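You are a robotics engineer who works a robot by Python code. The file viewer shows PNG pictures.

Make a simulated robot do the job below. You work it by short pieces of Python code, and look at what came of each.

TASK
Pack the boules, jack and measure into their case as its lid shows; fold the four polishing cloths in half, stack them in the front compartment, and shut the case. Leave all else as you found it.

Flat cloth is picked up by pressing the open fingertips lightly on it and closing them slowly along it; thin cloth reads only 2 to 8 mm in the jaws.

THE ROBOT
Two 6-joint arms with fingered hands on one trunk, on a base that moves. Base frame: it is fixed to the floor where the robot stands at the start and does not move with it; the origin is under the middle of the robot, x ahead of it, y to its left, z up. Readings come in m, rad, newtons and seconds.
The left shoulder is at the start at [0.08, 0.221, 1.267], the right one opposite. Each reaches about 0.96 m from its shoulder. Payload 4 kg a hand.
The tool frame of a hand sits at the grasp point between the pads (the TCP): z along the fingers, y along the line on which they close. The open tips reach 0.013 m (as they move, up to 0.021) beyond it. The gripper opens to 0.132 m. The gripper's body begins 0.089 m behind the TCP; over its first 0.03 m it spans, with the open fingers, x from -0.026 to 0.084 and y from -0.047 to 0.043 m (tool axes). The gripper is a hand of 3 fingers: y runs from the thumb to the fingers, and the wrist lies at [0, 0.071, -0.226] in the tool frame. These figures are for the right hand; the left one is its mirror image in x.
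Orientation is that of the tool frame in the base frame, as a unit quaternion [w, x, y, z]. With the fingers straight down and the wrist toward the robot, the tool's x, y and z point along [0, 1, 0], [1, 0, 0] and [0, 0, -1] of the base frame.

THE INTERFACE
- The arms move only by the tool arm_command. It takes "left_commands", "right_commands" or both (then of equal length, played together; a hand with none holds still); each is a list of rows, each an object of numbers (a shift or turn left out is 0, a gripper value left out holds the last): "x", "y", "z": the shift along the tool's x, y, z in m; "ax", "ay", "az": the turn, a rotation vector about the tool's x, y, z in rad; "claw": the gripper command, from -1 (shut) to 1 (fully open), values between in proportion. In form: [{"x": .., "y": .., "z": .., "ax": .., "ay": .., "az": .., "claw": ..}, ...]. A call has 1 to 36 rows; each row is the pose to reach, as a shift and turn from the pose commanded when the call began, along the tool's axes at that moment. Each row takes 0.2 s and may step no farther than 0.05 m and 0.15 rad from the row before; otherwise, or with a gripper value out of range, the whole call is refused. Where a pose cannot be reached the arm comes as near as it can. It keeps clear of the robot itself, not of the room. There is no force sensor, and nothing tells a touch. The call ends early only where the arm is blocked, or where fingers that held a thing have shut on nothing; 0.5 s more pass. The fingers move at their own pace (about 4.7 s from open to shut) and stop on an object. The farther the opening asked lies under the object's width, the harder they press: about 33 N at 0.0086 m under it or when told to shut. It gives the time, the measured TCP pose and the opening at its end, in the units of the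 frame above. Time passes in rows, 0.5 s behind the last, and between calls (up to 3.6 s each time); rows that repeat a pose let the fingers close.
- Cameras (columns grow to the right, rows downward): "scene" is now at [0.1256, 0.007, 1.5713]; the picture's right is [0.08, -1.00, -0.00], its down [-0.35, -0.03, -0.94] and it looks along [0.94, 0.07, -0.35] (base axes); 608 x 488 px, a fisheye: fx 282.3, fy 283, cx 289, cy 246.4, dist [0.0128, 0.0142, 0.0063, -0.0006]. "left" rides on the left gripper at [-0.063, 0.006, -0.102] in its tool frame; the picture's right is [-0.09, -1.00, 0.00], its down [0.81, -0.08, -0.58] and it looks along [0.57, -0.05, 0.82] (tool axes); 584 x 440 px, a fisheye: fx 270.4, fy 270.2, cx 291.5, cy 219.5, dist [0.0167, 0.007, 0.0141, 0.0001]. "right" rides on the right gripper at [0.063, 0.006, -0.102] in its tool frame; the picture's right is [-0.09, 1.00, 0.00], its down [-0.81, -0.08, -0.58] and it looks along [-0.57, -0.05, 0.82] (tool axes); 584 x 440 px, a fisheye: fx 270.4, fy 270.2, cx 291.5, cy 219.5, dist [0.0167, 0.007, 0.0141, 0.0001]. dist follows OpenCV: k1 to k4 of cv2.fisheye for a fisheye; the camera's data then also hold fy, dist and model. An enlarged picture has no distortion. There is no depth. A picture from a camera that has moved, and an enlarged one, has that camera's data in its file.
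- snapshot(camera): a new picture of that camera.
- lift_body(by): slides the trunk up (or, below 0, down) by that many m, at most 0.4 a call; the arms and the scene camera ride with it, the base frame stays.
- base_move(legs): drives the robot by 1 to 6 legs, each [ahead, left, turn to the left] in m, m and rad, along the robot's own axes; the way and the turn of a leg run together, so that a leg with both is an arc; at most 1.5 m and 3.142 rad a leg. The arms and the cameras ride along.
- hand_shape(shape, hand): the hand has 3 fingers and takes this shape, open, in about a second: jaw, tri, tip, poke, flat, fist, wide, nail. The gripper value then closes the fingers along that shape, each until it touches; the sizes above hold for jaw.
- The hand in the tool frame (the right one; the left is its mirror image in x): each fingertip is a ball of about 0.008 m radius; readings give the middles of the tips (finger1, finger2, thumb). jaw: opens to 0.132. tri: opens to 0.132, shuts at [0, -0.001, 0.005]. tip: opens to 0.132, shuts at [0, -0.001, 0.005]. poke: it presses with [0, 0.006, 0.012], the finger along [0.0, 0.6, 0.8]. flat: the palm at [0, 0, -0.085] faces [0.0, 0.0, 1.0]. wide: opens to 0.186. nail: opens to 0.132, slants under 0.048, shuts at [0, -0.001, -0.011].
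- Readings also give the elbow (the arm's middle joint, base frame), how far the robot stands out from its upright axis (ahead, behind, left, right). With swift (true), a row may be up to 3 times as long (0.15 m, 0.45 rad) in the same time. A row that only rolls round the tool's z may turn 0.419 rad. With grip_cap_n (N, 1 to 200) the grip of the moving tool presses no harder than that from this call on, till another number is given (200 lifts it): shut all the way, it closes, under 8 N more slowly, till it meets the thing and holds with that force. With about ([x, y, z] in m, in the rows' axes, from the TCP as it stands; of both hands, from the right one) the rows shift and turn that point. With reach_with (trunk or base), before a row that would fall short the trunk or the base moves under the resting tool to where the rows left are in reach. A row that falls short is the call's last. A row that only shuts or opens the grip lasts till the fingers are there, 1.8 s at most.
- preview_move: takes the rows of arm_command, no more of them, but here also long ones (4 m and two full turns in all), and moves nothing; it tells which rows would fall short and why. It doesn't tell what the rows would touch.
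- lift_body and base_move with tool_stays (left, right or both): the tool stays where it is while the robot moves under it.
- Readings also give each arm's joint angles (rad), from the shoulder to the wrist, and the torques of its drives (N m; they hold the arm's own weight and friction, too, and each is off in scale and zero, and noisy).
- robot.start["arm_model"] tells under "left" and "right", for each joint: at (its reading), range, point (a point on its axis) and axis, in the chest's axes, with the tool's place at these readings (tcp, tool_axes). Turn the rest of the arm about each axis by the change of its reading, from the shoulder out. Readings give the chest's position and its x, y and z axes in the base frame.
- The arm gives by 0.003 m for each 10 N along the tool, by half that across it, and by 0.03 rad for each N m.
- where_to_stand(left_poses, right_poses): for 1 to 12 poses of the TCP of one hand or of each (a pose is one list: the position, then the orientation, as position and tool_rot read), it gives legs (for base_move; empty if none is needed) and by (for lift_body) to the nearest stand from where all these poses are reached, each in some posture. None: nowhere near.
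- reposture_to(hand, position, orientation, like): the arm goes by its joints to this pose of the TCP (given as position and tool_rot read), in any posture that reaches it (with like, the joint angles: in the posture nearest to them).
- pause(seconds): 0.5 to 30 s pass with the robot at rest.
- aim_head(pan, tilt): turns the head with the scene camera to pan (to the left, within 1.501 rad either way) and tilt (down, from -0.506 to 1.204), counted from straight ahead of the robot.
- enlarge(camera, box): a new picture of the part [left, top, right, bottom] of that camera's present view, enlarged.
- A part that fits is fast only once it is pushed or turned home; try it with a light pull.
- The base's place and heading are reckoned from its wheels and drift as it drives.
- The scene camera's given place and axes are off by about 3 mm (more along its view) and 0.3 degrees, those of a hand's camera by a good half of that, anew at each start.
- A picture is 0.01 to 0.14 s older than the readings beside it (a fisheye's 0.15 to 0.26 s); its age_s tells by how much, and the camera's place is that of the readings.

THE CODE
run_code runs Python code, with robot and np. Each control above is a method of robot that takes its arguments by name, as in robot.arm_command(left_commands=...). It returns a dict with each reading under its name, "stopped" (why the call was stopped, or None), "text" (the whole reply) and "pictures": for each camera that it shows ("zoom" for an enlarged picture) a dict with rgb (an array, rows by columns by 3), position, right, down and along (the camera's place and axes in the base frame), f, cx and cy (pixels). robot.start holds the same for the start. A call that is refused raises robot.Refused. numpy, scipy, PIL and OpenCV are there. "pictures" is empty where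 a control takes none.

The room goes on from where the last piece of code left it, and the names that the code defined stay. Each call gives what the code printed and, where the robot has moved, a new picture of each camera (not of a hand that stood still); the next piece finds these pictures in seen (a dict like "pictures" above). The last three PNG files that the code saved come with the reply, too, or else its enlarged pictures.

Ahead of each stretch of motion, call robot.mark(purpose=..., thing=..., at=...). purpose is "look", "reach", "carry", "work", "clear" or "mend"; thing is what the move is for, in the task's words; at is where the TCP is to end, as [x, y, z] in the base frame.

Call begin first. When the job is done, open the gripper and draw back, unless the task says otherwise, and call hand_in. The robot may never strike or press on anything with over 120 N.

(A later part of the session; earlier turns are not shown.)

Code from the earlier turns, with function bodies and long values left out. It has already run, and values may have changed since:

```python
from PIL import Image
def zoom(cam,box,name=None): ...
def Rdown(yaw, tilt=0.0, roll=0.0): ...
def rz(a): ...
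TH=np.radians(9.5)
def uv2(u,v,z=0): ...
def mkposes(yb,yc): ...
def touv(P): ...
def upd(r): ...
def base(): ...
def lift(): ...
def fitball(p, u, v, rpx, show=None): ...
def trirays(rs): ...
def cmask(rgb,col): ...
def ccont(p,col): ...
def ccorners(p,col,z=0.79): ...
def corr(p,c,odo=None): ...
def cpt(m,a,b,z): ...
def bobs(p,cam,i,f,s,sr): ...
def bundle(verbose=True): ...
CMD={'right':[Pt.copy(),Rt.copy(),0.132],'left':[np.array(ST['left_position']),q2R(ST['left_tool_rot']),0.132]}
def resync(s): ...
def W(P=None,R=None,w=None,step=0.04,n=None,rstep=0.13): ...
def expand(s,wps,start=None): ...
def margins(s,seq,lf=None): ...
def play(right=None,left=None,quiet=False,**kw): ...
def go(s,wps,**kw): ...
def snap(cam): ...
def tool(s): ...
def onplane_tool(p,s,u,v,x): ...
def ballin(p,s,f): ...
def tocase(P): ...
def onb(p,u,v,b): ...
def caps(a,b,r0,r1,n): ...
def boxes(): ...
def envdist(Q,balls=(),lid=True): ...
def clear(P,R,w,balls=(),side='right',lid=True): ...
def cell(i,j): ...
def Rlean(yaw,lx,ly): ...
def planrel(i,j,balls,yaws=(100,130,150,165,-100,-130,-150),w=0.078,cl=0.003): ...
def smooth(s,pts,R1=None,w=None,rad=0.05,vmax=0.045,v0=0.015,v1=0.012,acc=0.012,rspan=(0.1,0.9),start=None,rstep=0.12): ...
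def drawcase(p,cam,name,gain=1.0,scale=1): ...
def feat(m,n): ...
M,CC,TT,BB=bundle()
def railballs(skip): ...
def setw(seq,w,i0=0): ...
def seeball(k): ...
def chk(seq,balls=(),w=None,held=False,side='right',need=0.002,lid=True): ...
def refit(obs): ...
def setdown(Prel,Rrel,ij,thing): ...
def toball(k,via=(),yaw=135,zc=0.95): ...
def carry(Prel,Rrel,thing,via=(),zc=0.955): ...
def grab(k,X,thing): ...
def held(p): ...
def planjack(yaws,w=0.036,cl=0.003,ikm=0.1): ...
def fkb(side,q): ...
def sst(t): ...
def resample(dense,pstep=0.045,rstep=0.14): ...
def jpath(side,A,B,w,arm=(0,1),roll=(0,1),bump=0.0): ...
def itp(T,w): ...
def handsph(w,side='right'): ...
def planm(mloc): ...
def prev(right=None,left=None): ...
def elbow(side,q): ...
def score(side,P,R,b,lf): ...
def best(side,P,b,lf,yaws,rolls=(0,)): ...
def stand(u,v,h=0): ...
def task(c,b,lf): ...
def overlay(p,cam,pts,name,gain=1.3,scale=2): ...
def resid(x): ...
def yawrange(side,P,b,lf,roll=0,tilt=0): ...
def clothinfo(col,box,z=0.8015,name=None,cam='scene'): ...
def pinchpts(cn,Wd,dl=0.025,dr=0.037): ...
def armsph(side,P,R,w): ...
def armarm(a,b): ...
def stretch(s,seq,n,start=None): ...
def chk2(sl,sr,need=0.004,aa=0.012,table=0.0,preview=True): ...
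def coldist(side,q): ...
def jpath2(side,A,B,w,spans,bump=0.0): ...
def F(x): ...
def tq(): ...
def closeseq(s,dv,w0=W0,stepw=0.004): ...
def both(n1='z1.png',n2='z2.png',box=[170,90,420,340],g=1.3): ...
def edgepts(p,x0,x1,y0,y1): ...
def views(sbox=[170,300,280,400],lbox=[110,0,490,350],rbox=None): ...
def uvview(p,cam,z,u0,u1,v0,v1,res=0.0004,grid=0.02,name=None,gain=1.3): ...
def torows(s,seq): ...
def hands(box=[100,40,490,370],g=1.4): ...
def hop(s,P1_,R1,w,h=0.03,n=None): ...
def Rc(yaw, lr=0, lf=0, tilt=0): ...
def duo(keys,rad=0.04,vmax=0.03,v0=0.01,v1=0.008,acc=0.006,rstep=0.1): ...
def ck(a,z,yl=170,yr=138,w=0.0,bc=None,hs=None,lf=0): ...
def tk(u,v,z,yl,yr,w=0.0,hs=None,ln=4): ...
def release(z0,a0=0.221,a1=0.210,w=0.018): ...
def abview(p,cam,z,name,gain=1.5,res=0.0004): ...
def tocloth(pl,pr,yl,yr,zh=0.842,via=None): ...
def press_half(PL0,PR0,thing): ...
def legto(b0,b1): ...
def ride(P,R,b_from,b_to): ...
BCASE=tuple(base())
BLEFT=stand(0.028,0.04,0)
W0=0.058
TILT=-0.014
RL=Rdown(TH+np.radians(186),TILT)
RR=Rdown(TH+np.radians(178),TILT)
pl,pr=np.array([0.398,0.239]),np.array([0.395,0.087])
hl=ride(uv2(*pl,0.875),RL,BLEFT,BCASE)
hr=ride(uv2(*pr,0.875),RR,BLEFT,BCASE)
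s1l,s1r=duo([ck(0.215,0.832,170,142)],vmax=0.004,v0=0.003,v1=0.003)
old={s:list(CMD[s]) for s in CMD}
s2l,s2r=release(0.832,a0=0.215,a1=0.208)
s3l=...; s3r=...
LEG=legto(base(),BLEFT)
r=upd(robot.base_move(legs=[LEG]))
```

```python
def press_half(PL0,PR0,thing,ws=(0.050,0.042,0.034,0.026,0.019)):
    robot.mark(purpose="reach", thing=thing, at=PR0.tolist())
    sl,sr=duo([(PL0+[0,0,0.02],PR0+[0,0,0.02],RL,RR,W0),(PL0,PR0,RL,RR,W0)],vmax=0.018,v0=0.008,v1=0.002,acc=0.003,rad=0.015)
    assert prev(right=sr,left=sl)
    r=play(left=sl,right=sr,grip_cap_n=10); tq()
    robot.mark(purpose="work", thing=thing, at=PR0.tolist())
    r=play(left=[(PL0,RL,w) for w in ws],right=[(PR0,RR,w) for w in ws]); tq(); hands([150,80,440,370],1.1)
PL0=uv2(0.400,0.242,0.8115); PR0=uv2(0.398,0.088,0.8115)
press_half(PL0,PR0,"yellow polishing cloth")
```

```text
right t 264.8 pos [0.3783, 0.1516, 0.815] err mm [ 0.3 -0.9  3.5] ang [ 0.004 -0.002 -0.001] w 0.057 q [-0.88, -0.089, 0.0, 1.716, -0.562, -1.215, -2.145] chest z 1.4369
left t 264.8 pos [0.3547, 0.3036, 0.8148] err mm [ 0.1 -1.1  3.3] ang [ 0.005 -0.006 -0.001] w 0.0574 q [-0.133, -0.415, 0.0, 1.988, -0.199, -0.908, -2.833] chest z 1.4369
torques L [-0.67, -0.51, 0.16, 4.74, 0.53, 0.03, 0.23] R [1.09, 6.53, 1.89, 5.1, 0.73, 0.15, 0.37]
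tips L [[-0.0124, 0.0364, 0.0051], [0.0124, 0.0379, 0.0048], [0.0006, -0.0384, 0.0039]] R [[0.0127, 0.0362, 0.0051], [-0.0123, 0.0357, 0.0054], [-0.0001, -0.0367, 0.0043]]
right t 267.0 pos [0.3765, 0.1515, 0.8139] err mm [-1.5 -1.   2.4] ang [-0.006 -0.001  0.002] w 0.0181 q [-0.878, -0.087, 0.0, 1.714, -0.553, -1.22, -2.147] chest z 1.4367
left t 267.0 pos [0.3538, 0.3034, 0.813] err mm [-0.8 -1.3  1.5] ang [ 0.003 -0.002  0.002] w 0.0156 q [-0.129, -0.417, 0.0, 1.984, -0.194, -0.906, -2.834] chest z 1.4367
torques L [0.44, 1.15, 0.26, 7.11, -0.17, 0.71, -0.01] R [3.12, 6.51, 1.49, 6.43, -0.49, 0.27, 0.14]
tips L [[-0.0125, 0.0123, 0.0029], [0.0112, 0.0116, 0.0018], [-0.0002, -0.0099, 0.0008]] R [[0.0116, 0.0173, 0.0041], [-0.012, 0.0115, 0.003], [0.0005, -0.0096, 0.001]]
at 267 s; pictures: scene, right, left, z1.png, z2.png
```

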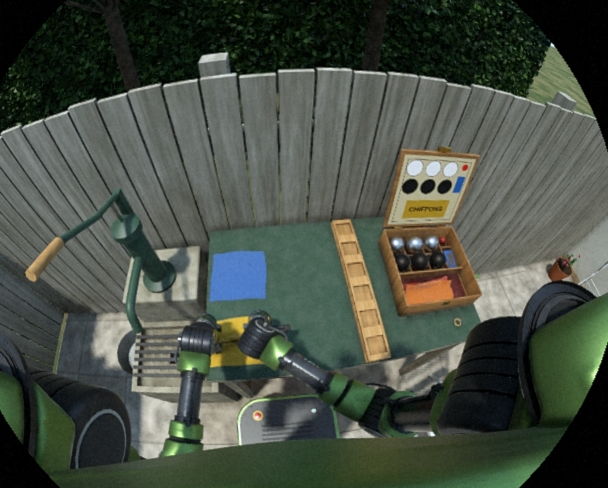

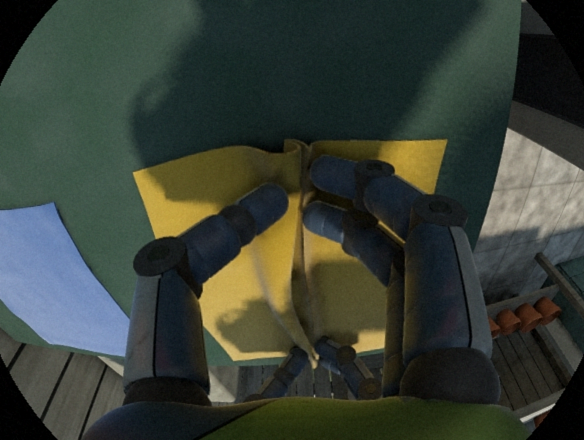

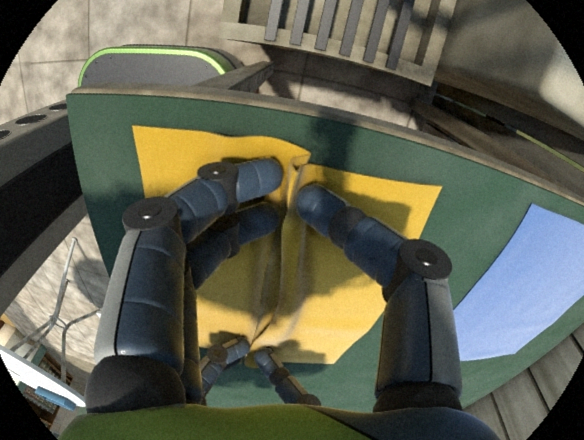

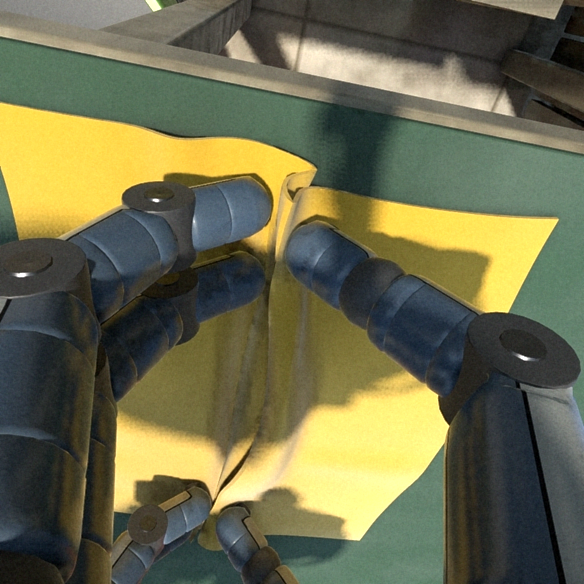

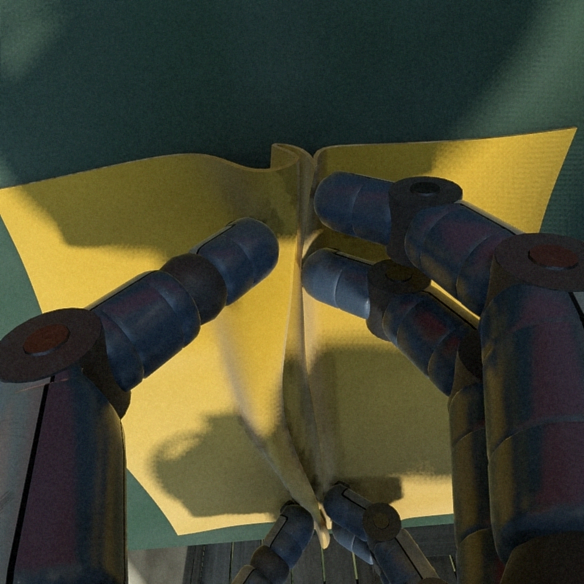

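```python
def shutlift(thing,h=0.036):
    r=play(left=[(PL0,RL,0.0)]*2,right=[(PR0,RR,0.0)]*2); tq()
    robot.mark(purpose="carry", thing=thing, at=(PR0+[0,0,h]).tolist())
    sl,sr=duo([(PL0+[0,0,h],PR0+[0,0,h],RL,RR,0.0)],vmax=0.012,v0=0.004,v1=0.008,acc=0.003)
    try: r=play(left=sl,right=sr)
    finally: tq(); hands()
shutlift("yellow polishing cloth")
```

```text
right t 268.7 pos [0.3771, 0.1515, 0.8133] err mm [-0.9 -1.   1.8] ang [-0.003 -0.001 -0.001] w 0.0084 q [-0.878, -0.089, 0.0, 1.712, -0.557, -1.216, -2.145] chest z 1.4367
left t 268.7 pos [0.3542, 0.3035, 0.813] err mm [-0.4 -1.2  1.5] ang [ 0.003 -0.002 -0.   ] w 0.0109 q [-0.131, -0.417, 0.0, 1.984, -0.195, -0.906, -2.834] chest z 1.4367
torques L [0.14, 1.16, 0.17, 6.65, -0.24, 0.6, 0.02] R [2.7, 6.54, 1.36, 6.95, -0.41, 0.09, 0.08]
tips L [[-0.012, 0.0093, 0.0029], [0.0114, 0.0083, 0.0029], [0.0, -0.0085, 0.0015]] R [[0.0117, 0.0106, 0.0036], [-0.0114, 0.0067, 0.0035], [-0.0004, -0.0058, 0.0013]]
right t 270.3 pos [0.378, 0.1516, 0.8478] err mm [-0.  -0.9  0.3] ang [-0.001 -0.002 -0.001] w 0.0027 q [-0.878, -0.091, 0.0, 1.815, -0.539, -1.3, -2.201] chest z 1.4367
left t 270.3 pos [0.355, 0.3033, 0.8475] err mm [ 0.4 -1.4  0. ] ang [ 0.003 -0.002 -0.   ] w 0.0047 q [-0.131, -0.422, 0.0, 2.089, -0.183, -1.004, -2.855] chest z 1.4367
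torques L [-0.31, 1.72, 0.09, 7.83, -0.28, 0.4, 0.06] R [1.83, 8.39, 1.34, 8.3, -0.04, -0.07, 0.04]
tips L [[-0.0118, 0.0077, 0.0045], [0.0118, 0.0055, 0.0027], [-0.0001, -0.0057, 0.0025]] R [[0.0128, 0.0056, 0.0046], [-0.0116, 0.0061, 0.0047], [-0.0003, -0.005, 0.0013]]
at 270 s; pictures: scene, right, left, z1.png, z2.png
```

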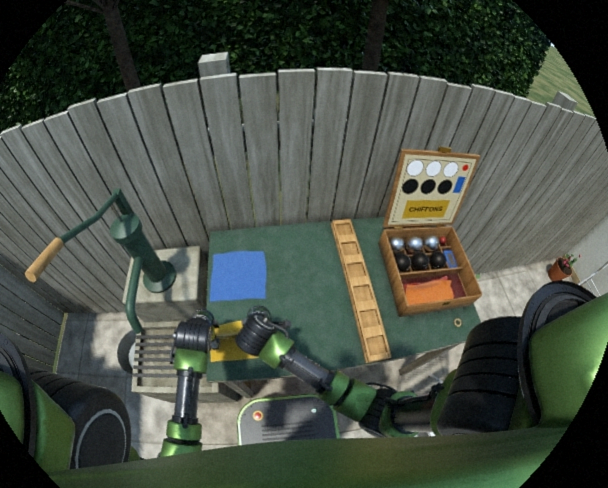

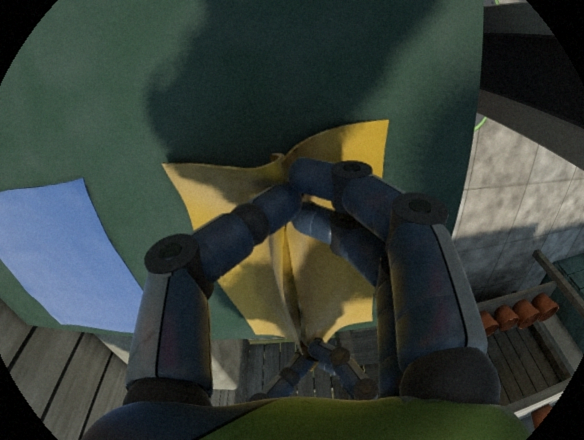

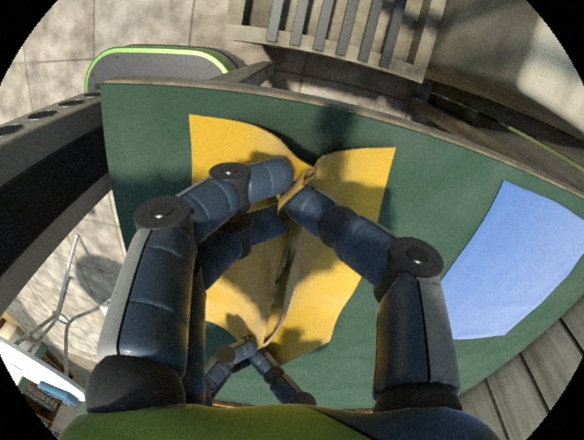

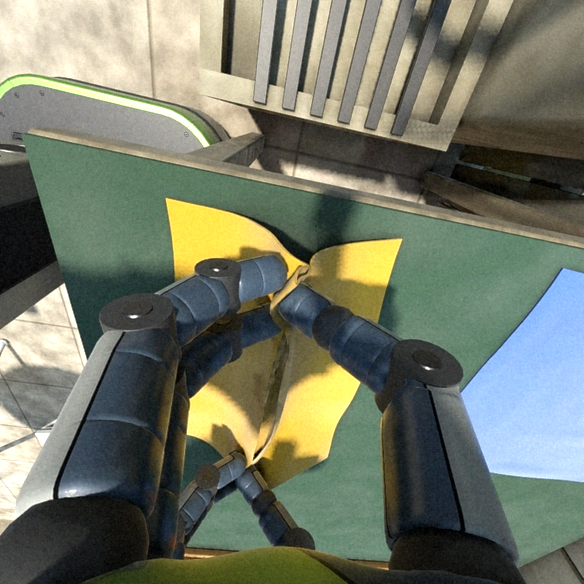

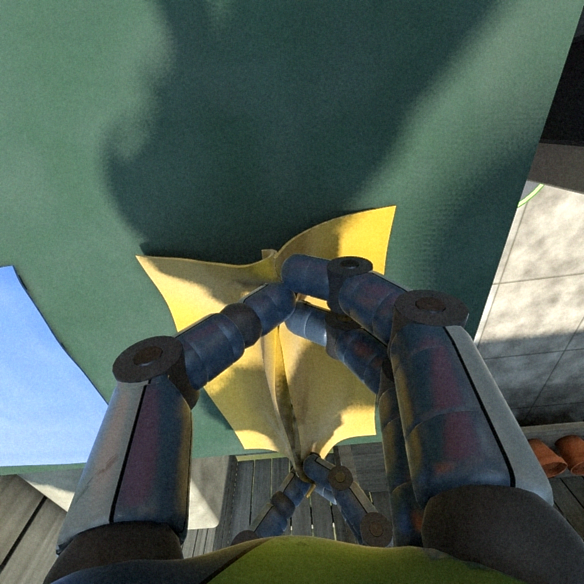

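```python
uvview(snap('left'),'l',0.8015,0.29,0.51,0.03,0.30,name='z1.png'); uvview(snap('right'),'r',0.8015,0.29,0.51,0.03,0.30,name='z2.png')
HS=0.077
sl,sr=duo([tk(0.397,0.163,0.90,186,177,ln=1),tk(0.392,0.145,0.932,185,174,ln=3)],vmax=0.025,v0=0.008,v1=0.008,acc=0.005)
chk2(sl,sr)
robot.mark(purpose="carry", thing="yellow polishing cloth", at=ck(0.221,0.838)[1].tolist())
r=play(left=sl,right=sr)
r=upd(robot.base_move(legs=[legto(base(),BCASE)])); print(r['stopped'],base(),BCASE,lift(),r['left_grip_width'],r['right_grip_width']); resync('left'); resync('right')
print(touv(CMD['left'][0]),touv(CMD['right'][0]))
drawcase(zoom('scene',[280,200,430,330]),'s','z3.png',gain=1.2)
```

```text
rows 6  min clearance 0.5797 (row 5.0)  ik margin 0.11
rows 6  min clearance 0.3783 (row 5.0)  ik margin 0.49
arm-arm 0.036 (row 0) lowest 0.8446
right t 272.0 pos [0.3754, 0.1308, 0.9317] err mm [-0.  -1.  -0.3] ang [ 0.004  0.001 -0.006] w 0.0027 q [-0.85, -0.124, 0.0, 2.093, -0.522, -1.491, -2.265] chest z 1.4367
left t 272.0 pos [0.3503, 0.2821, 0.9322] err mm [ 0.3 -1.6  0.2] ang [-0.002 -0.002  0.002] w 0.0047 q [-0.173, -0.424, 0.0, 2.337, -0.138, -1.23, -2.861] chest z 1.4367
None [0.0631, -0.1679, 0.026] (0.062, -0.1697, 0.024) 0.16980000000000017 0.0047 0.0027
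[ 0.4194 -0.0475  0.9316] [ 0.3989 -0.1997  0.9319]
at 274 s; pictures: scene, right, left, z1.png, z2.png, z3.png
```

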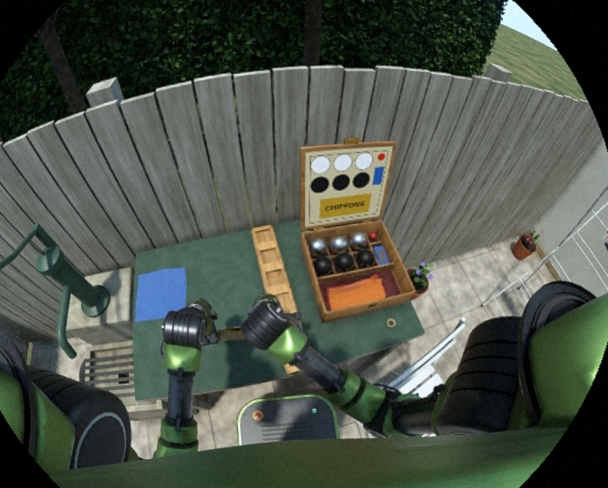

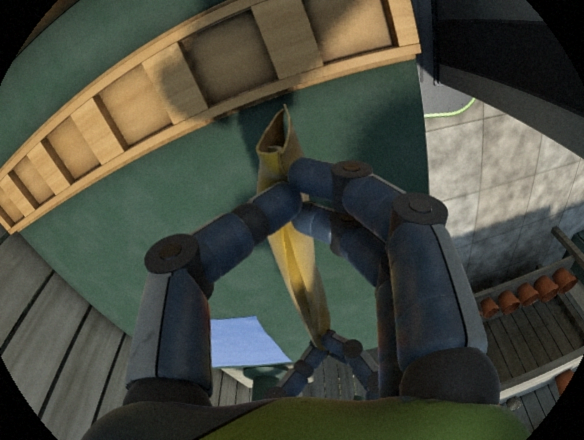

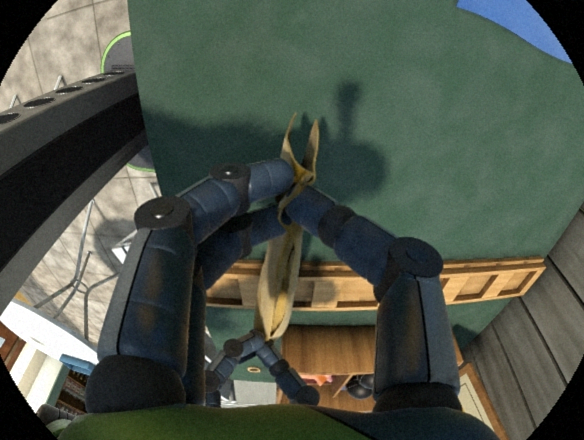

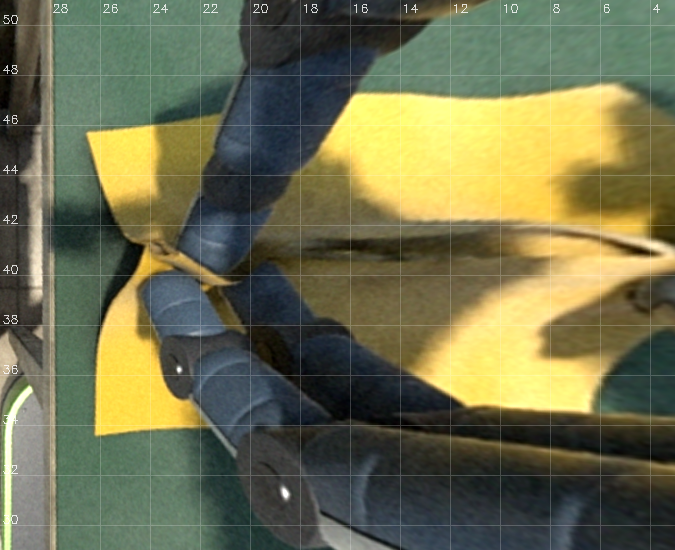

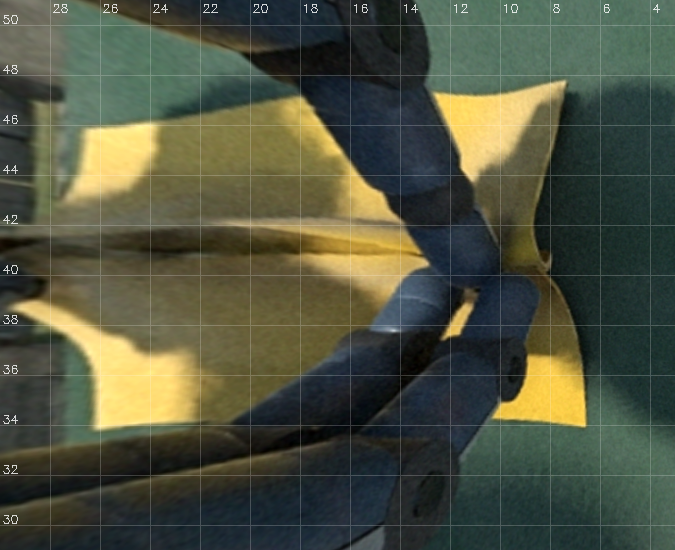

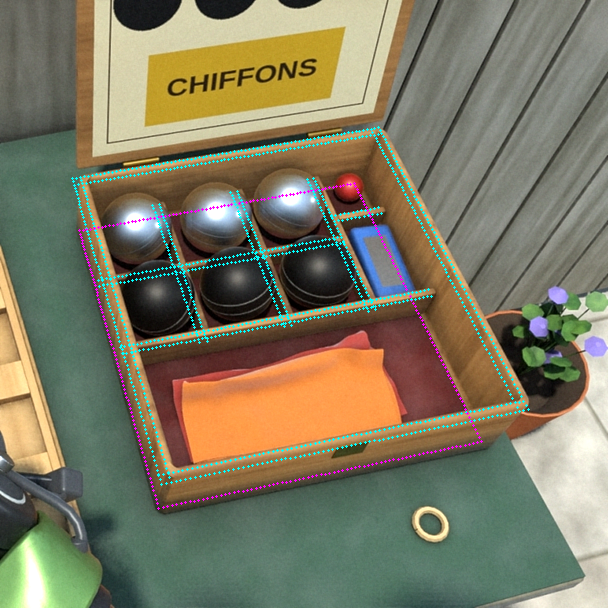

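```python
M_old=dict(M)
def shiftM(da,db,dth=0):
    p=cpt(M,da,db,0); M['X0'],M['Y0']=p[0],p[1]; M['th']+=dth
shiftM(0.002,0.003)
drawcase(zoom('scene',[305,270,365,330]),'s','z1.png',gain=1.3)
drawcase(zoom('scene',[365,255,425,315]),'s','z2.png',gain=1.3)
drawcase(zoom('scene',[290,205,390,275]),'s','z3.png',gain=1.3)
```

```text
at 274 s; pictures: z1.png, z2.png, z3.png
```

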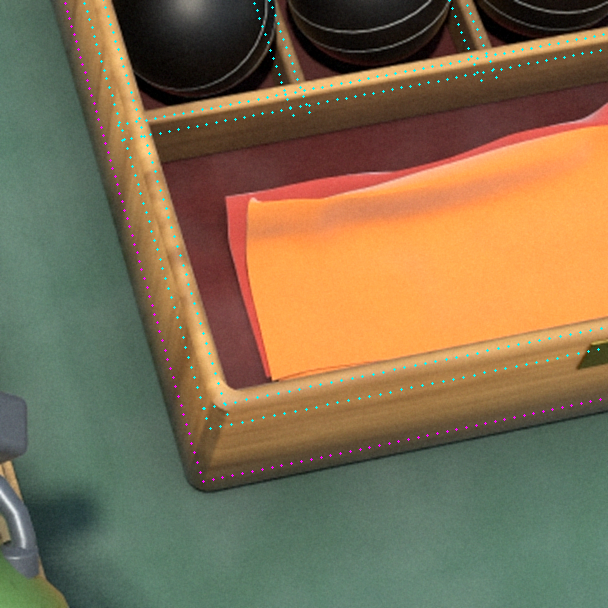

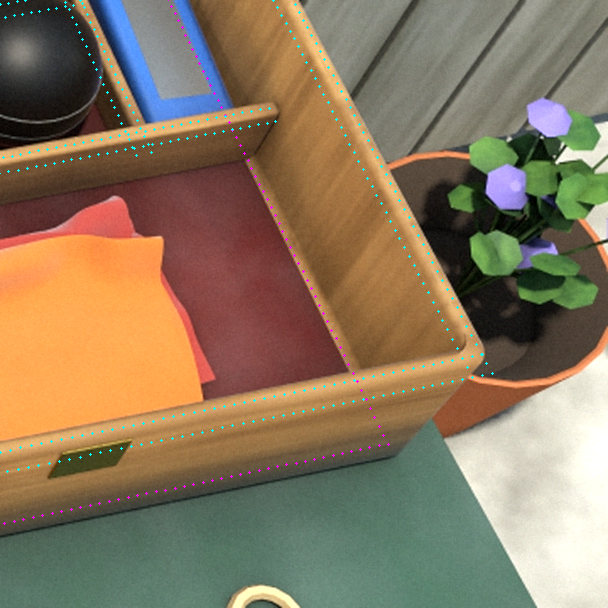

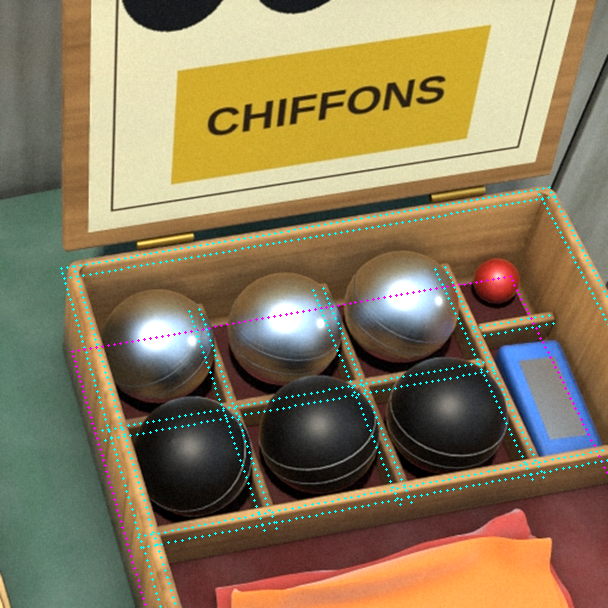

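```python
shiftM(-0.003,0.0)
BC=0.141
k1=[tk(0.385,-0.27,0.936,176,150,ln=6), ck(0.347,0.938,170,129)]
s1l,s1r=duo(k1,vmax=0.033,v0=0.01,v1=0.008,acc=0.006)
old={s:list(CMD[s]) for s in CMD}; CMD['left']=list(s1l[-1]); CMD['right']=list(s1r[-1])
s2l,s2r=duo([ck(0.283,0.917,170,136),ck(0.259,0.873,170,139),ck(0.242,0.850,170,141),ck(0.215,0.837,170,142)],vmax=0.014,v0=0.006,v1=0.005,acc=0.003)
CMD.update(old); print(len(s1l),len(s2l))
chk2(s1l+s2l,s1r+s2r,need=0.002)
robot.mark(purpose="carry", thing="yellow polishing cloth", at=s2r[-1][0].tolist())
r=play(left=s1l+s2l,right=s1r+s2r); tq()
abview(snap('right'),'r',0.818,'z1.png',gain=2.0); abview(snap('left'),'l',0.818,'z2.png',gain=2.0)
```

```text
16 15
rows 31  min clearance 0.0096 (row 25.0)  ik margin 0.19
rows 31  min clearance 0.0092 (row 23.5)  ik margin 0.08
arm-arm 0.024 (row 15) lowest 0.8222
right t 281.9 pos [0.6003, -0.5196, 0.8357] err mm [ 0.1 -2.7 -1.3] ang [ 0.    -0.004  0.004] w 0.0026 q [0.344, 0.079, 0.0, 1.604, -0.021, -1.061, -2.911] chest z 1.4367
left t 281.9 pos [0.581, -0.3668, 0.8355] err mm [ 0.7 -2.6 -1.5] ang [ 0.    -0.006  0.001] w 0.0046 q [-0.843, 0.438, 0.0, 1.084, -0.518, -0.967, -2.11] chest z 1.4367
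torques L [0.39, 15.77, 0.2, 7.66, -0.33, 0.28, -0.02] R [1.56, 10.53, 1.45, 8.72, 0.22, 0.1, 0.24]
tips L [[-0.0118, 0.0077, 0.0045], [0.0118, 0.0055, 0.0027], [-0.0001, -0.0061, 0.0013]] R [[0.0125, 0.0052, 0.0029], [-0.0116, 0.0061, 0.0047], [-0.0003, -0.005, 0.0013]]
at 282 s; pictures: scene, right, left, z1.png, z2.png
```

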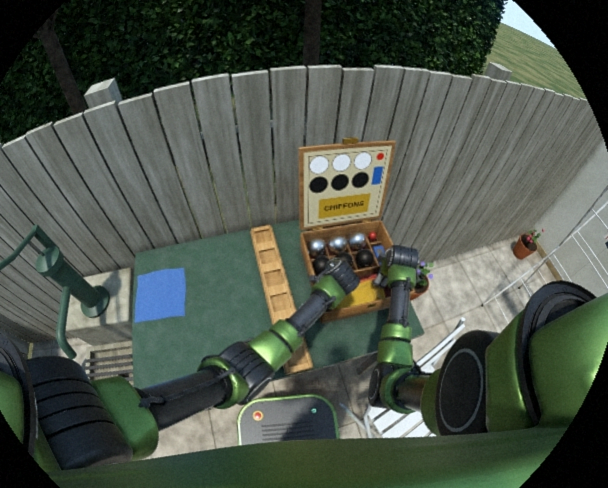

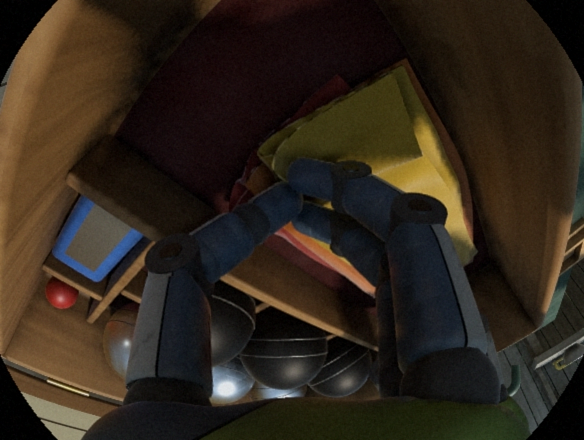

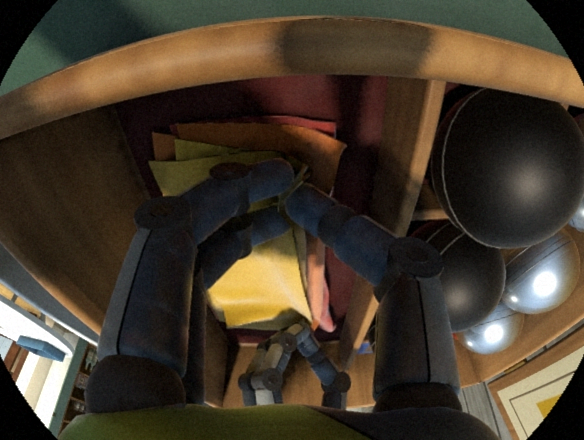

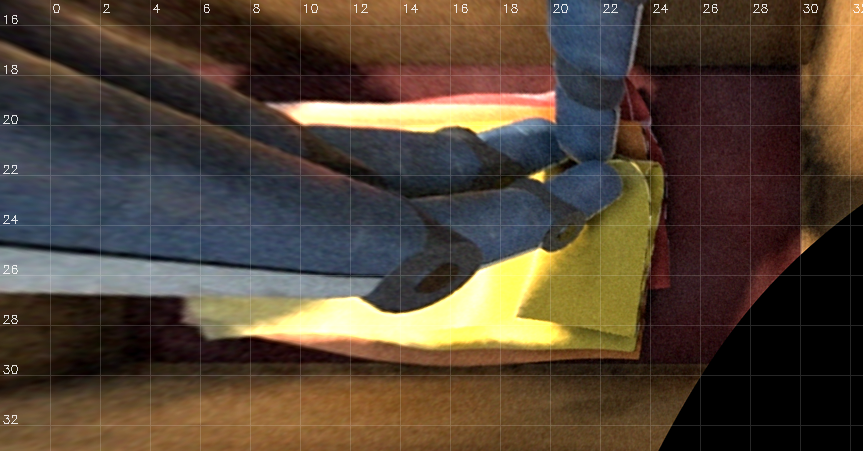

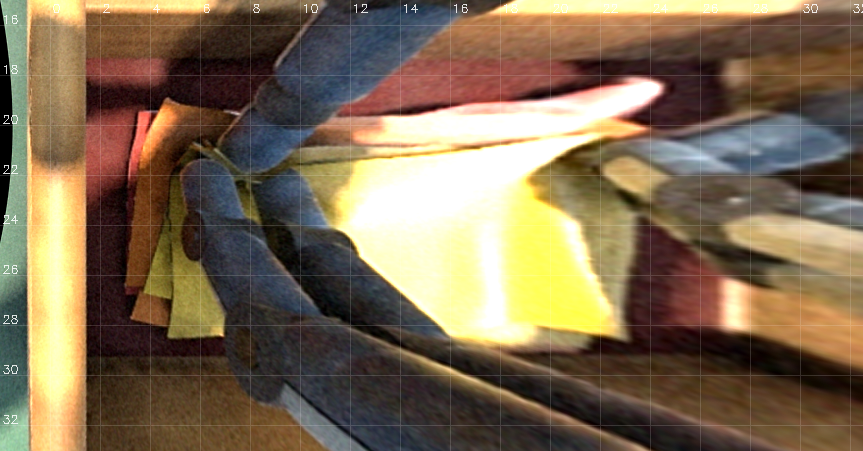

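```python
Image.fromarray(np.clip(zoom('right',[220,40,490,310])['rgb']*2.2,0,255).astype(np.uint8)).save('z1.png')
Image.fromarray(np.clip(zoom('left',[130,100,380,350])['rgb']*1.6,0,255).astype(np.uint8)).save('z2.png')
```

```text
at 282 s; pictures: z1.png, z2.png
```

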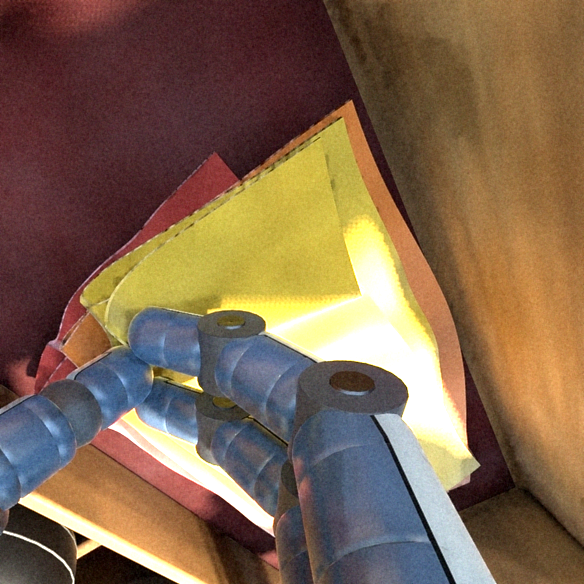

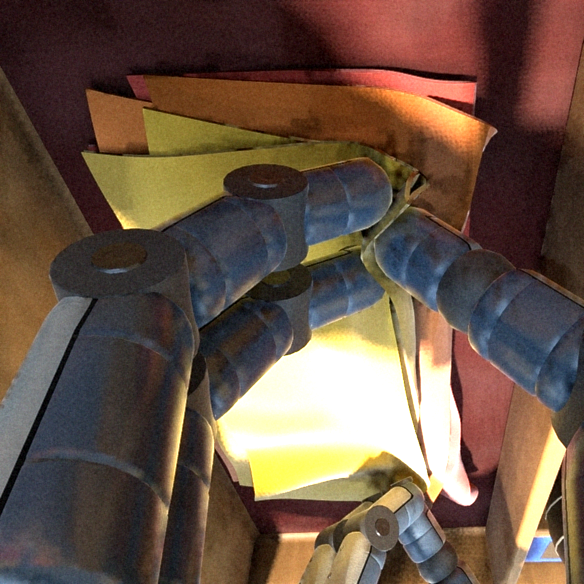

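```python
s2l,s2r=release(0.836,a0=0.215,a1=0.206)
chk2(s2l,s2r,need=0.001)
robot.mark(purpose="clear", thing="yellow polishing cloth", at=s2r[-1][0].tolist())
r=play(left=s2l,right=s2r)
abview(snap('right'),'r',0.820,'z1.png',gain=1.4); abview(snap('left'),'l',0.820,'z2.png',gain=1.4)
Image.fromarray(np.clip(zoom('left',[160,50,380,290])['rgb']*1.3,0,255).astype(np.uint8)).save('z3.png')
```

```text
rows 8  min clearance 0.0066 (row 1.0)  ik margin 0.78
rows 8  min clearance 0.0090 (row 1.5)  ik margin 0.09
arm-arm 0.046 (row 7) lowest 0.8210
right t 284.3 pos [0.5927, -0.5212, 0.9136] err mm [-0.5 -3.4 -1.4] ang [-0.005 -0.003  0.006] w 0.0175 q [0.344, 0.091, 0.0, 1.822, -0.063, -1.306, -2.848] chest z 1.4367
left t 284.3 pos [0.5733, -0.368, 0.9132] err mm [-0.  -2.9 -1.8] ang [ 0.    -0.006  0.001] w 0.0179 q [-0.855, 0.414, 0.0, 1.347, -0.464, -1.185, -2.225] chest z 1.4367
at 284 s; pictures: scene, right, left, z1.png, z2.png, z3.png
```

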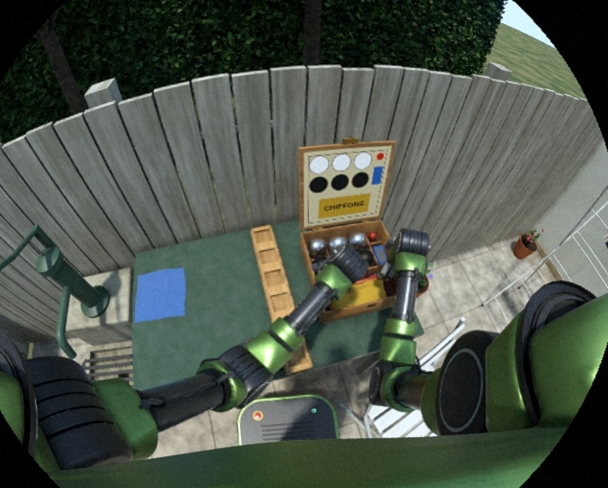

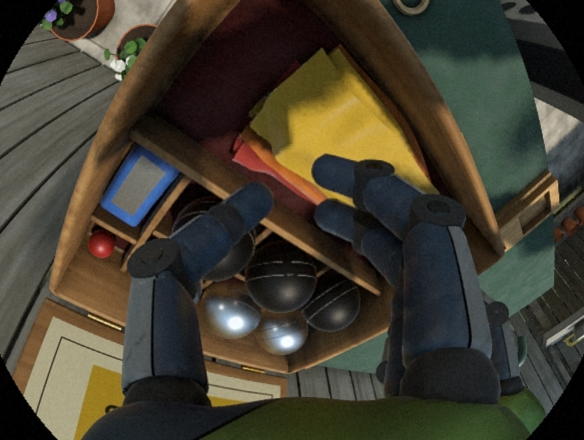

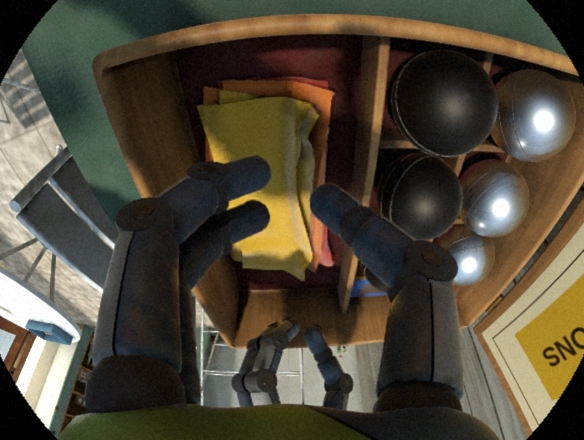

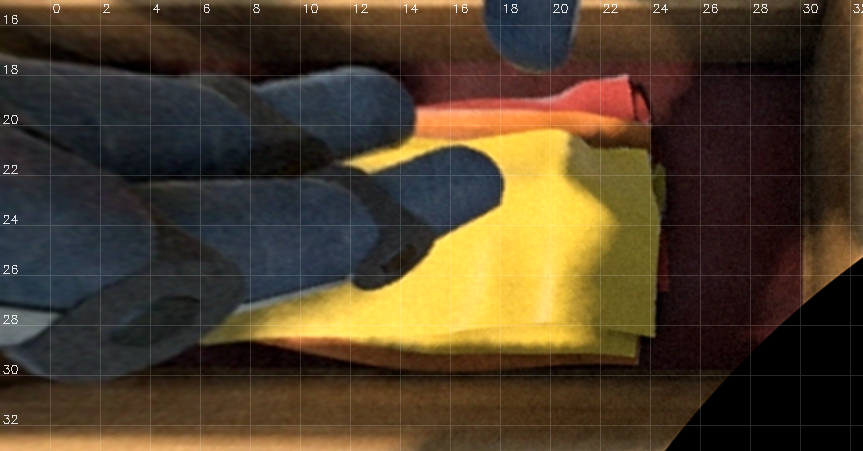

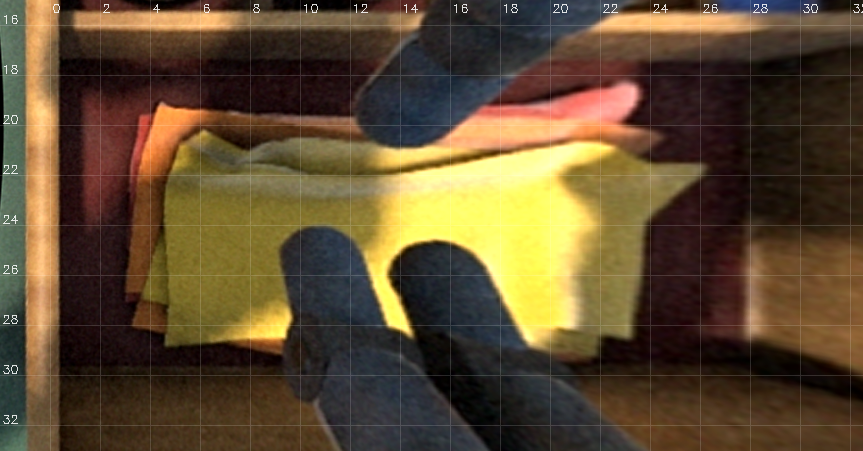

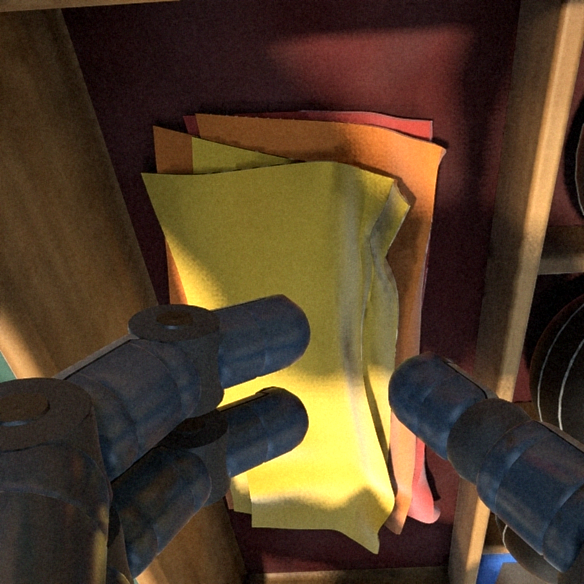

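```python
BCASE2=tuple(base()); W0=0.055
RL=Rdown(TH+np.radians(186.5),TILT); RR=Rdown(TH+np.radians(178),TILT)
pl,pr=np.array([0.651,0.241]),np.array([0.648,0.087])
hl=ride(uv2(*pl,0.875),RL,BLEFT,BCASE2); hr=ride(uv2(*pr,0.875),RR,BLEFT,BCASE2); print(touv(hl[0]),touv(hr[0]))
s3l,s3r=duo([ck(0.226,0.937,170,136,W0),tk(0.56,-0.28,0.937,177,153,W0,ln=6),(hl[0]+[-0.01,-0.02,0.04],hr[0]+[-0.01,-0.02,0.04],hl[1],hr[1],W0),(hl[0],hr[0],hl[1],hr[1],W0)],vmax=0.045,v0=0.012,v1=0.012,acc=0.01,rad=0.05)
chk2(s3l,s3r,need=0.004)
print(np.round(margins('left',s3l),2),np.round(margins('right',s3r),2))
robot.mark(purpose="reach", thing="blue polishing cloth", at=uv2(*pr,0.875).tolist())
r=play(left=s3l,right=s3r)
r=upd(robot.base_move(legs=[legto(base(),BLEFT)])); print(r['stopped'],base(),BLEFT,lift()); resync('left'); resync('right')
print(touv(CMD['left'][0]),touv(CMD['right'][0]))
uvview(snap('left'),'l',0.8015,0.52,0.78,0.03,0.30,name='z1.png'); uvview(snap('right'),'r',0.8015,0.52,0.78,0.03,0.30,name='z2.png')
Image.fromarray(np.clip(zoom('scene',[380,230,490,330])['rgb']*1.1,0,255).astype(np.uint8)).save('z3.png')
```

```text
[ 0.6795 -0.0638  0.875 ] [ 0.655  -0.2159  0.875 ]
rows 13  min clearance 0.0343 (row 1.5)  ik margin 0.06
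rows 13  min clearance 0.0349 (row 6.0)  ik margin 0.19
arm-arm 0.034 (row 11) lowest 0.8625
[0.75 0.7  0.65 0.59 0.53 0.46 0.39 0.3  0.22 0.15 0.1  0.07 0.06] [0.19 0.22 0.27 0.32 0.37 0.42 0.46 0.47 0.46 0.44 0.43 0.48 0.51]
right t 288.2 pos [0.682, -0.1076, 0.8751] err mm [ 0.3 -2.8  0.1] ang [-0.003 -0.003 -0.   ] w 0.0536 q [-0.517, 0.449, 0.0, 1.199, -0.384, -1.072, -2.503] chest z 1.4367
left t 288.2 pos [0.6808, 0.0469, 0.8754] err mm [ 0.1 -2.3  0.4] ang [-0.    -0.001 -0.001] w 0.0545 q [-0.063, 0.253, 0.0, 1.489, -0.126, -1.066, -2.946] chest z 1.4367
None [0.0203, 0.044, 0.164] (np.float64(0.021014092608615375), np.float64(0.04407275702558823), np.float64(0.16580627893946132)) 0.16980000000000017
[0.652  0.2413 0.875 ] [0.6488 0.0866 0.875 ]
at 290 s; pictures: scene, right, left, z1.png, z2.png, z3.png
```

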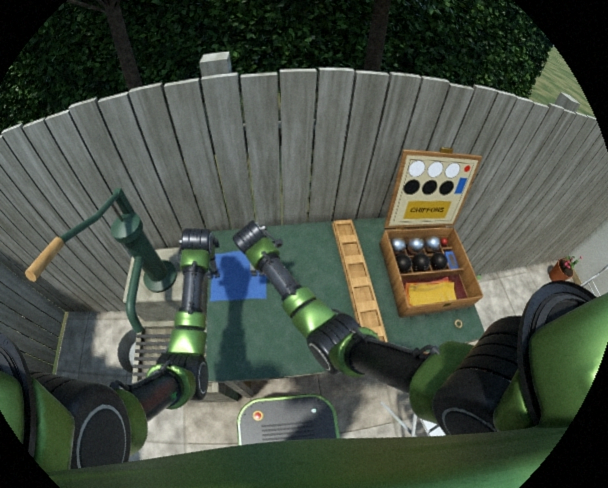

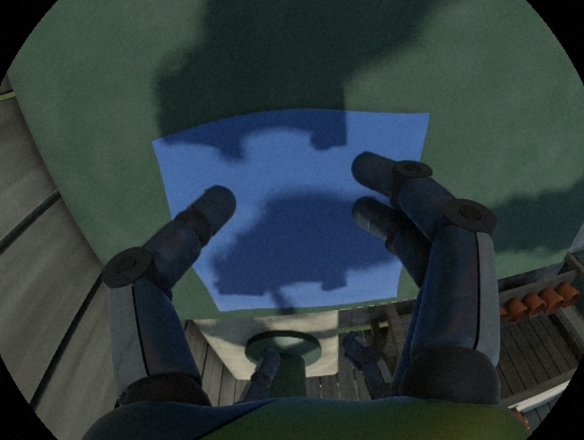

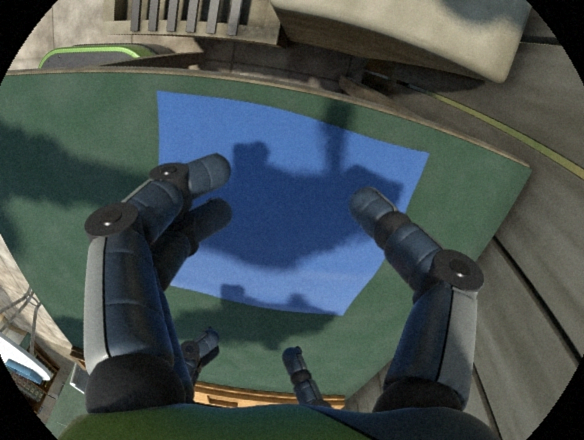

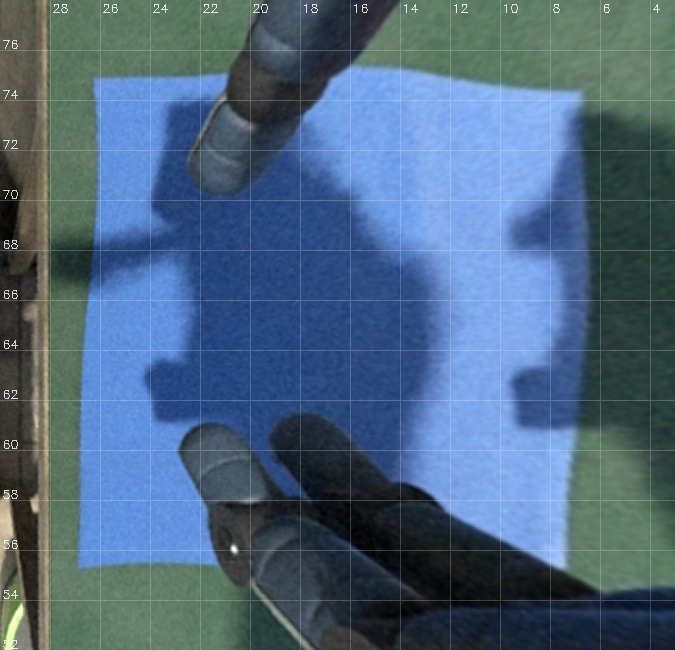

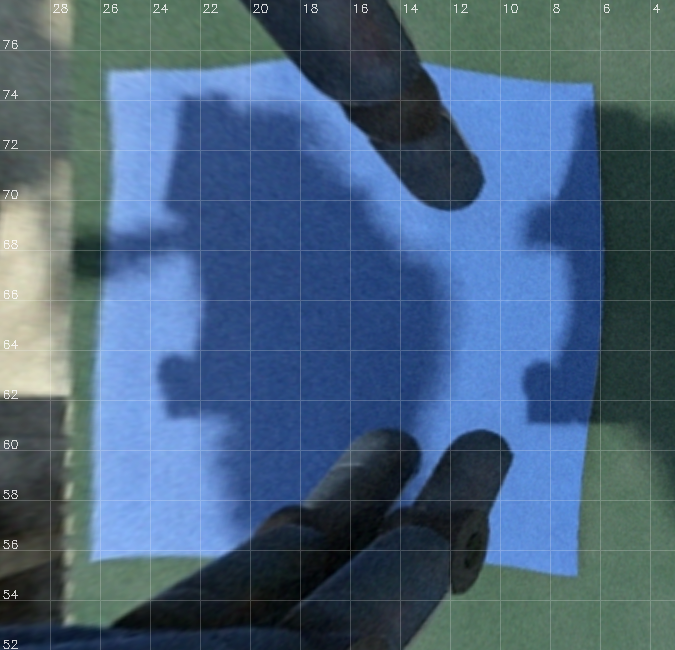

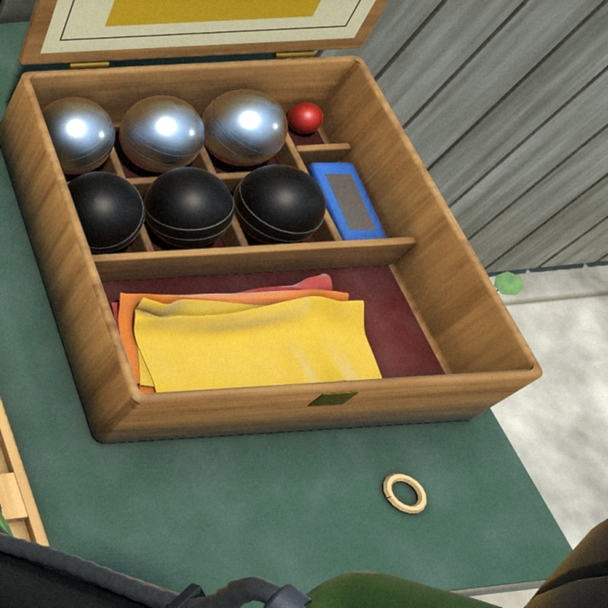

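```python
PL0=uv2(0.6515,0.2415,0.8115); PR0=uv2(0.650,0.087,0.8115)
press_half(PL0,PR0,"blue polishing cloth",ws=(0.047,0.040,0.033,0.026,0.019))
```

```text
right t 292.6 pos [0.6278, 0.1919, 0.8153] err mm [ 1.1 -1.2  3.8] ang [ 0.003 -0.004  0.004] w 0.0539 q [-0.517, 0.485, 0.0, 0.962, -0.443, -0.883, -2.403] chest z 1.4369
left t 292.6 pos [0.6033, 0.3441, 0.8146] err mm [ 0.6 -1.6  3.1] ang [0.004 0.    0.003] w 0.0546 q [-0.061, 0.258, 0.0, 1.3, -0.143, -0.88, -2.916] chest z 1.4369
torques L [0.39, 11.09, 0.17, 5.35, -0.21, 0.08, 0.0] R [1.76, 14.32, 1.43, 4.88, 0.33, -0.2, 0.1]
tips L [[-0.0121, 0.0358, 0.0052], [0.0115, 0.0346, 0.0051], [-0.0003, -0.0362, 0.004]] R [[0.012, 0.0349, 0.0045], [-0.0125, 0.0349, 0.0049], [0.0002, -0.0359, 0.0037]]
right t 294.8 pos [0.6261, 0.1919, 0.8136] err mm [-0.6 -1.2  2.1] ang [-0.007 -0.003  0.005] w 0.0186 q [-0.517, 0.489, 0.0, 0.953, -0.438, -0.888, -2.405] chest z 1.4367
left t 294.8 pos [0.6024, 0.3446, 0.8128] err mm [-0.3 -1.1  1.3] ang [-0.    -0.002  0.003] w 0.0167 q [-0.061, 0.26, 0.0, 1.295, -0.143, -0.881, -2.916] chest z 1.4367
torques L [0.16, 13.18, 0.25, 7.01, -0.14, 0.62, 0.01] R [3.29, 16.21, 1.61, 6.81, -0.28, 0.46, 0.12]
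tips L [[-0.0109, 0.0118, 0.0028], [0.0119, 0.0121, 0.0033], [0.0002, -0.0105, 0.0005]] R [[0.0119, 0.017, 0.0036], [-0.0125, 0.0127, 0.003], [-0.0003, -0.01, 0.0016]]
at 295 s; pictures: scene, right, left, z1.png, z2.png
```

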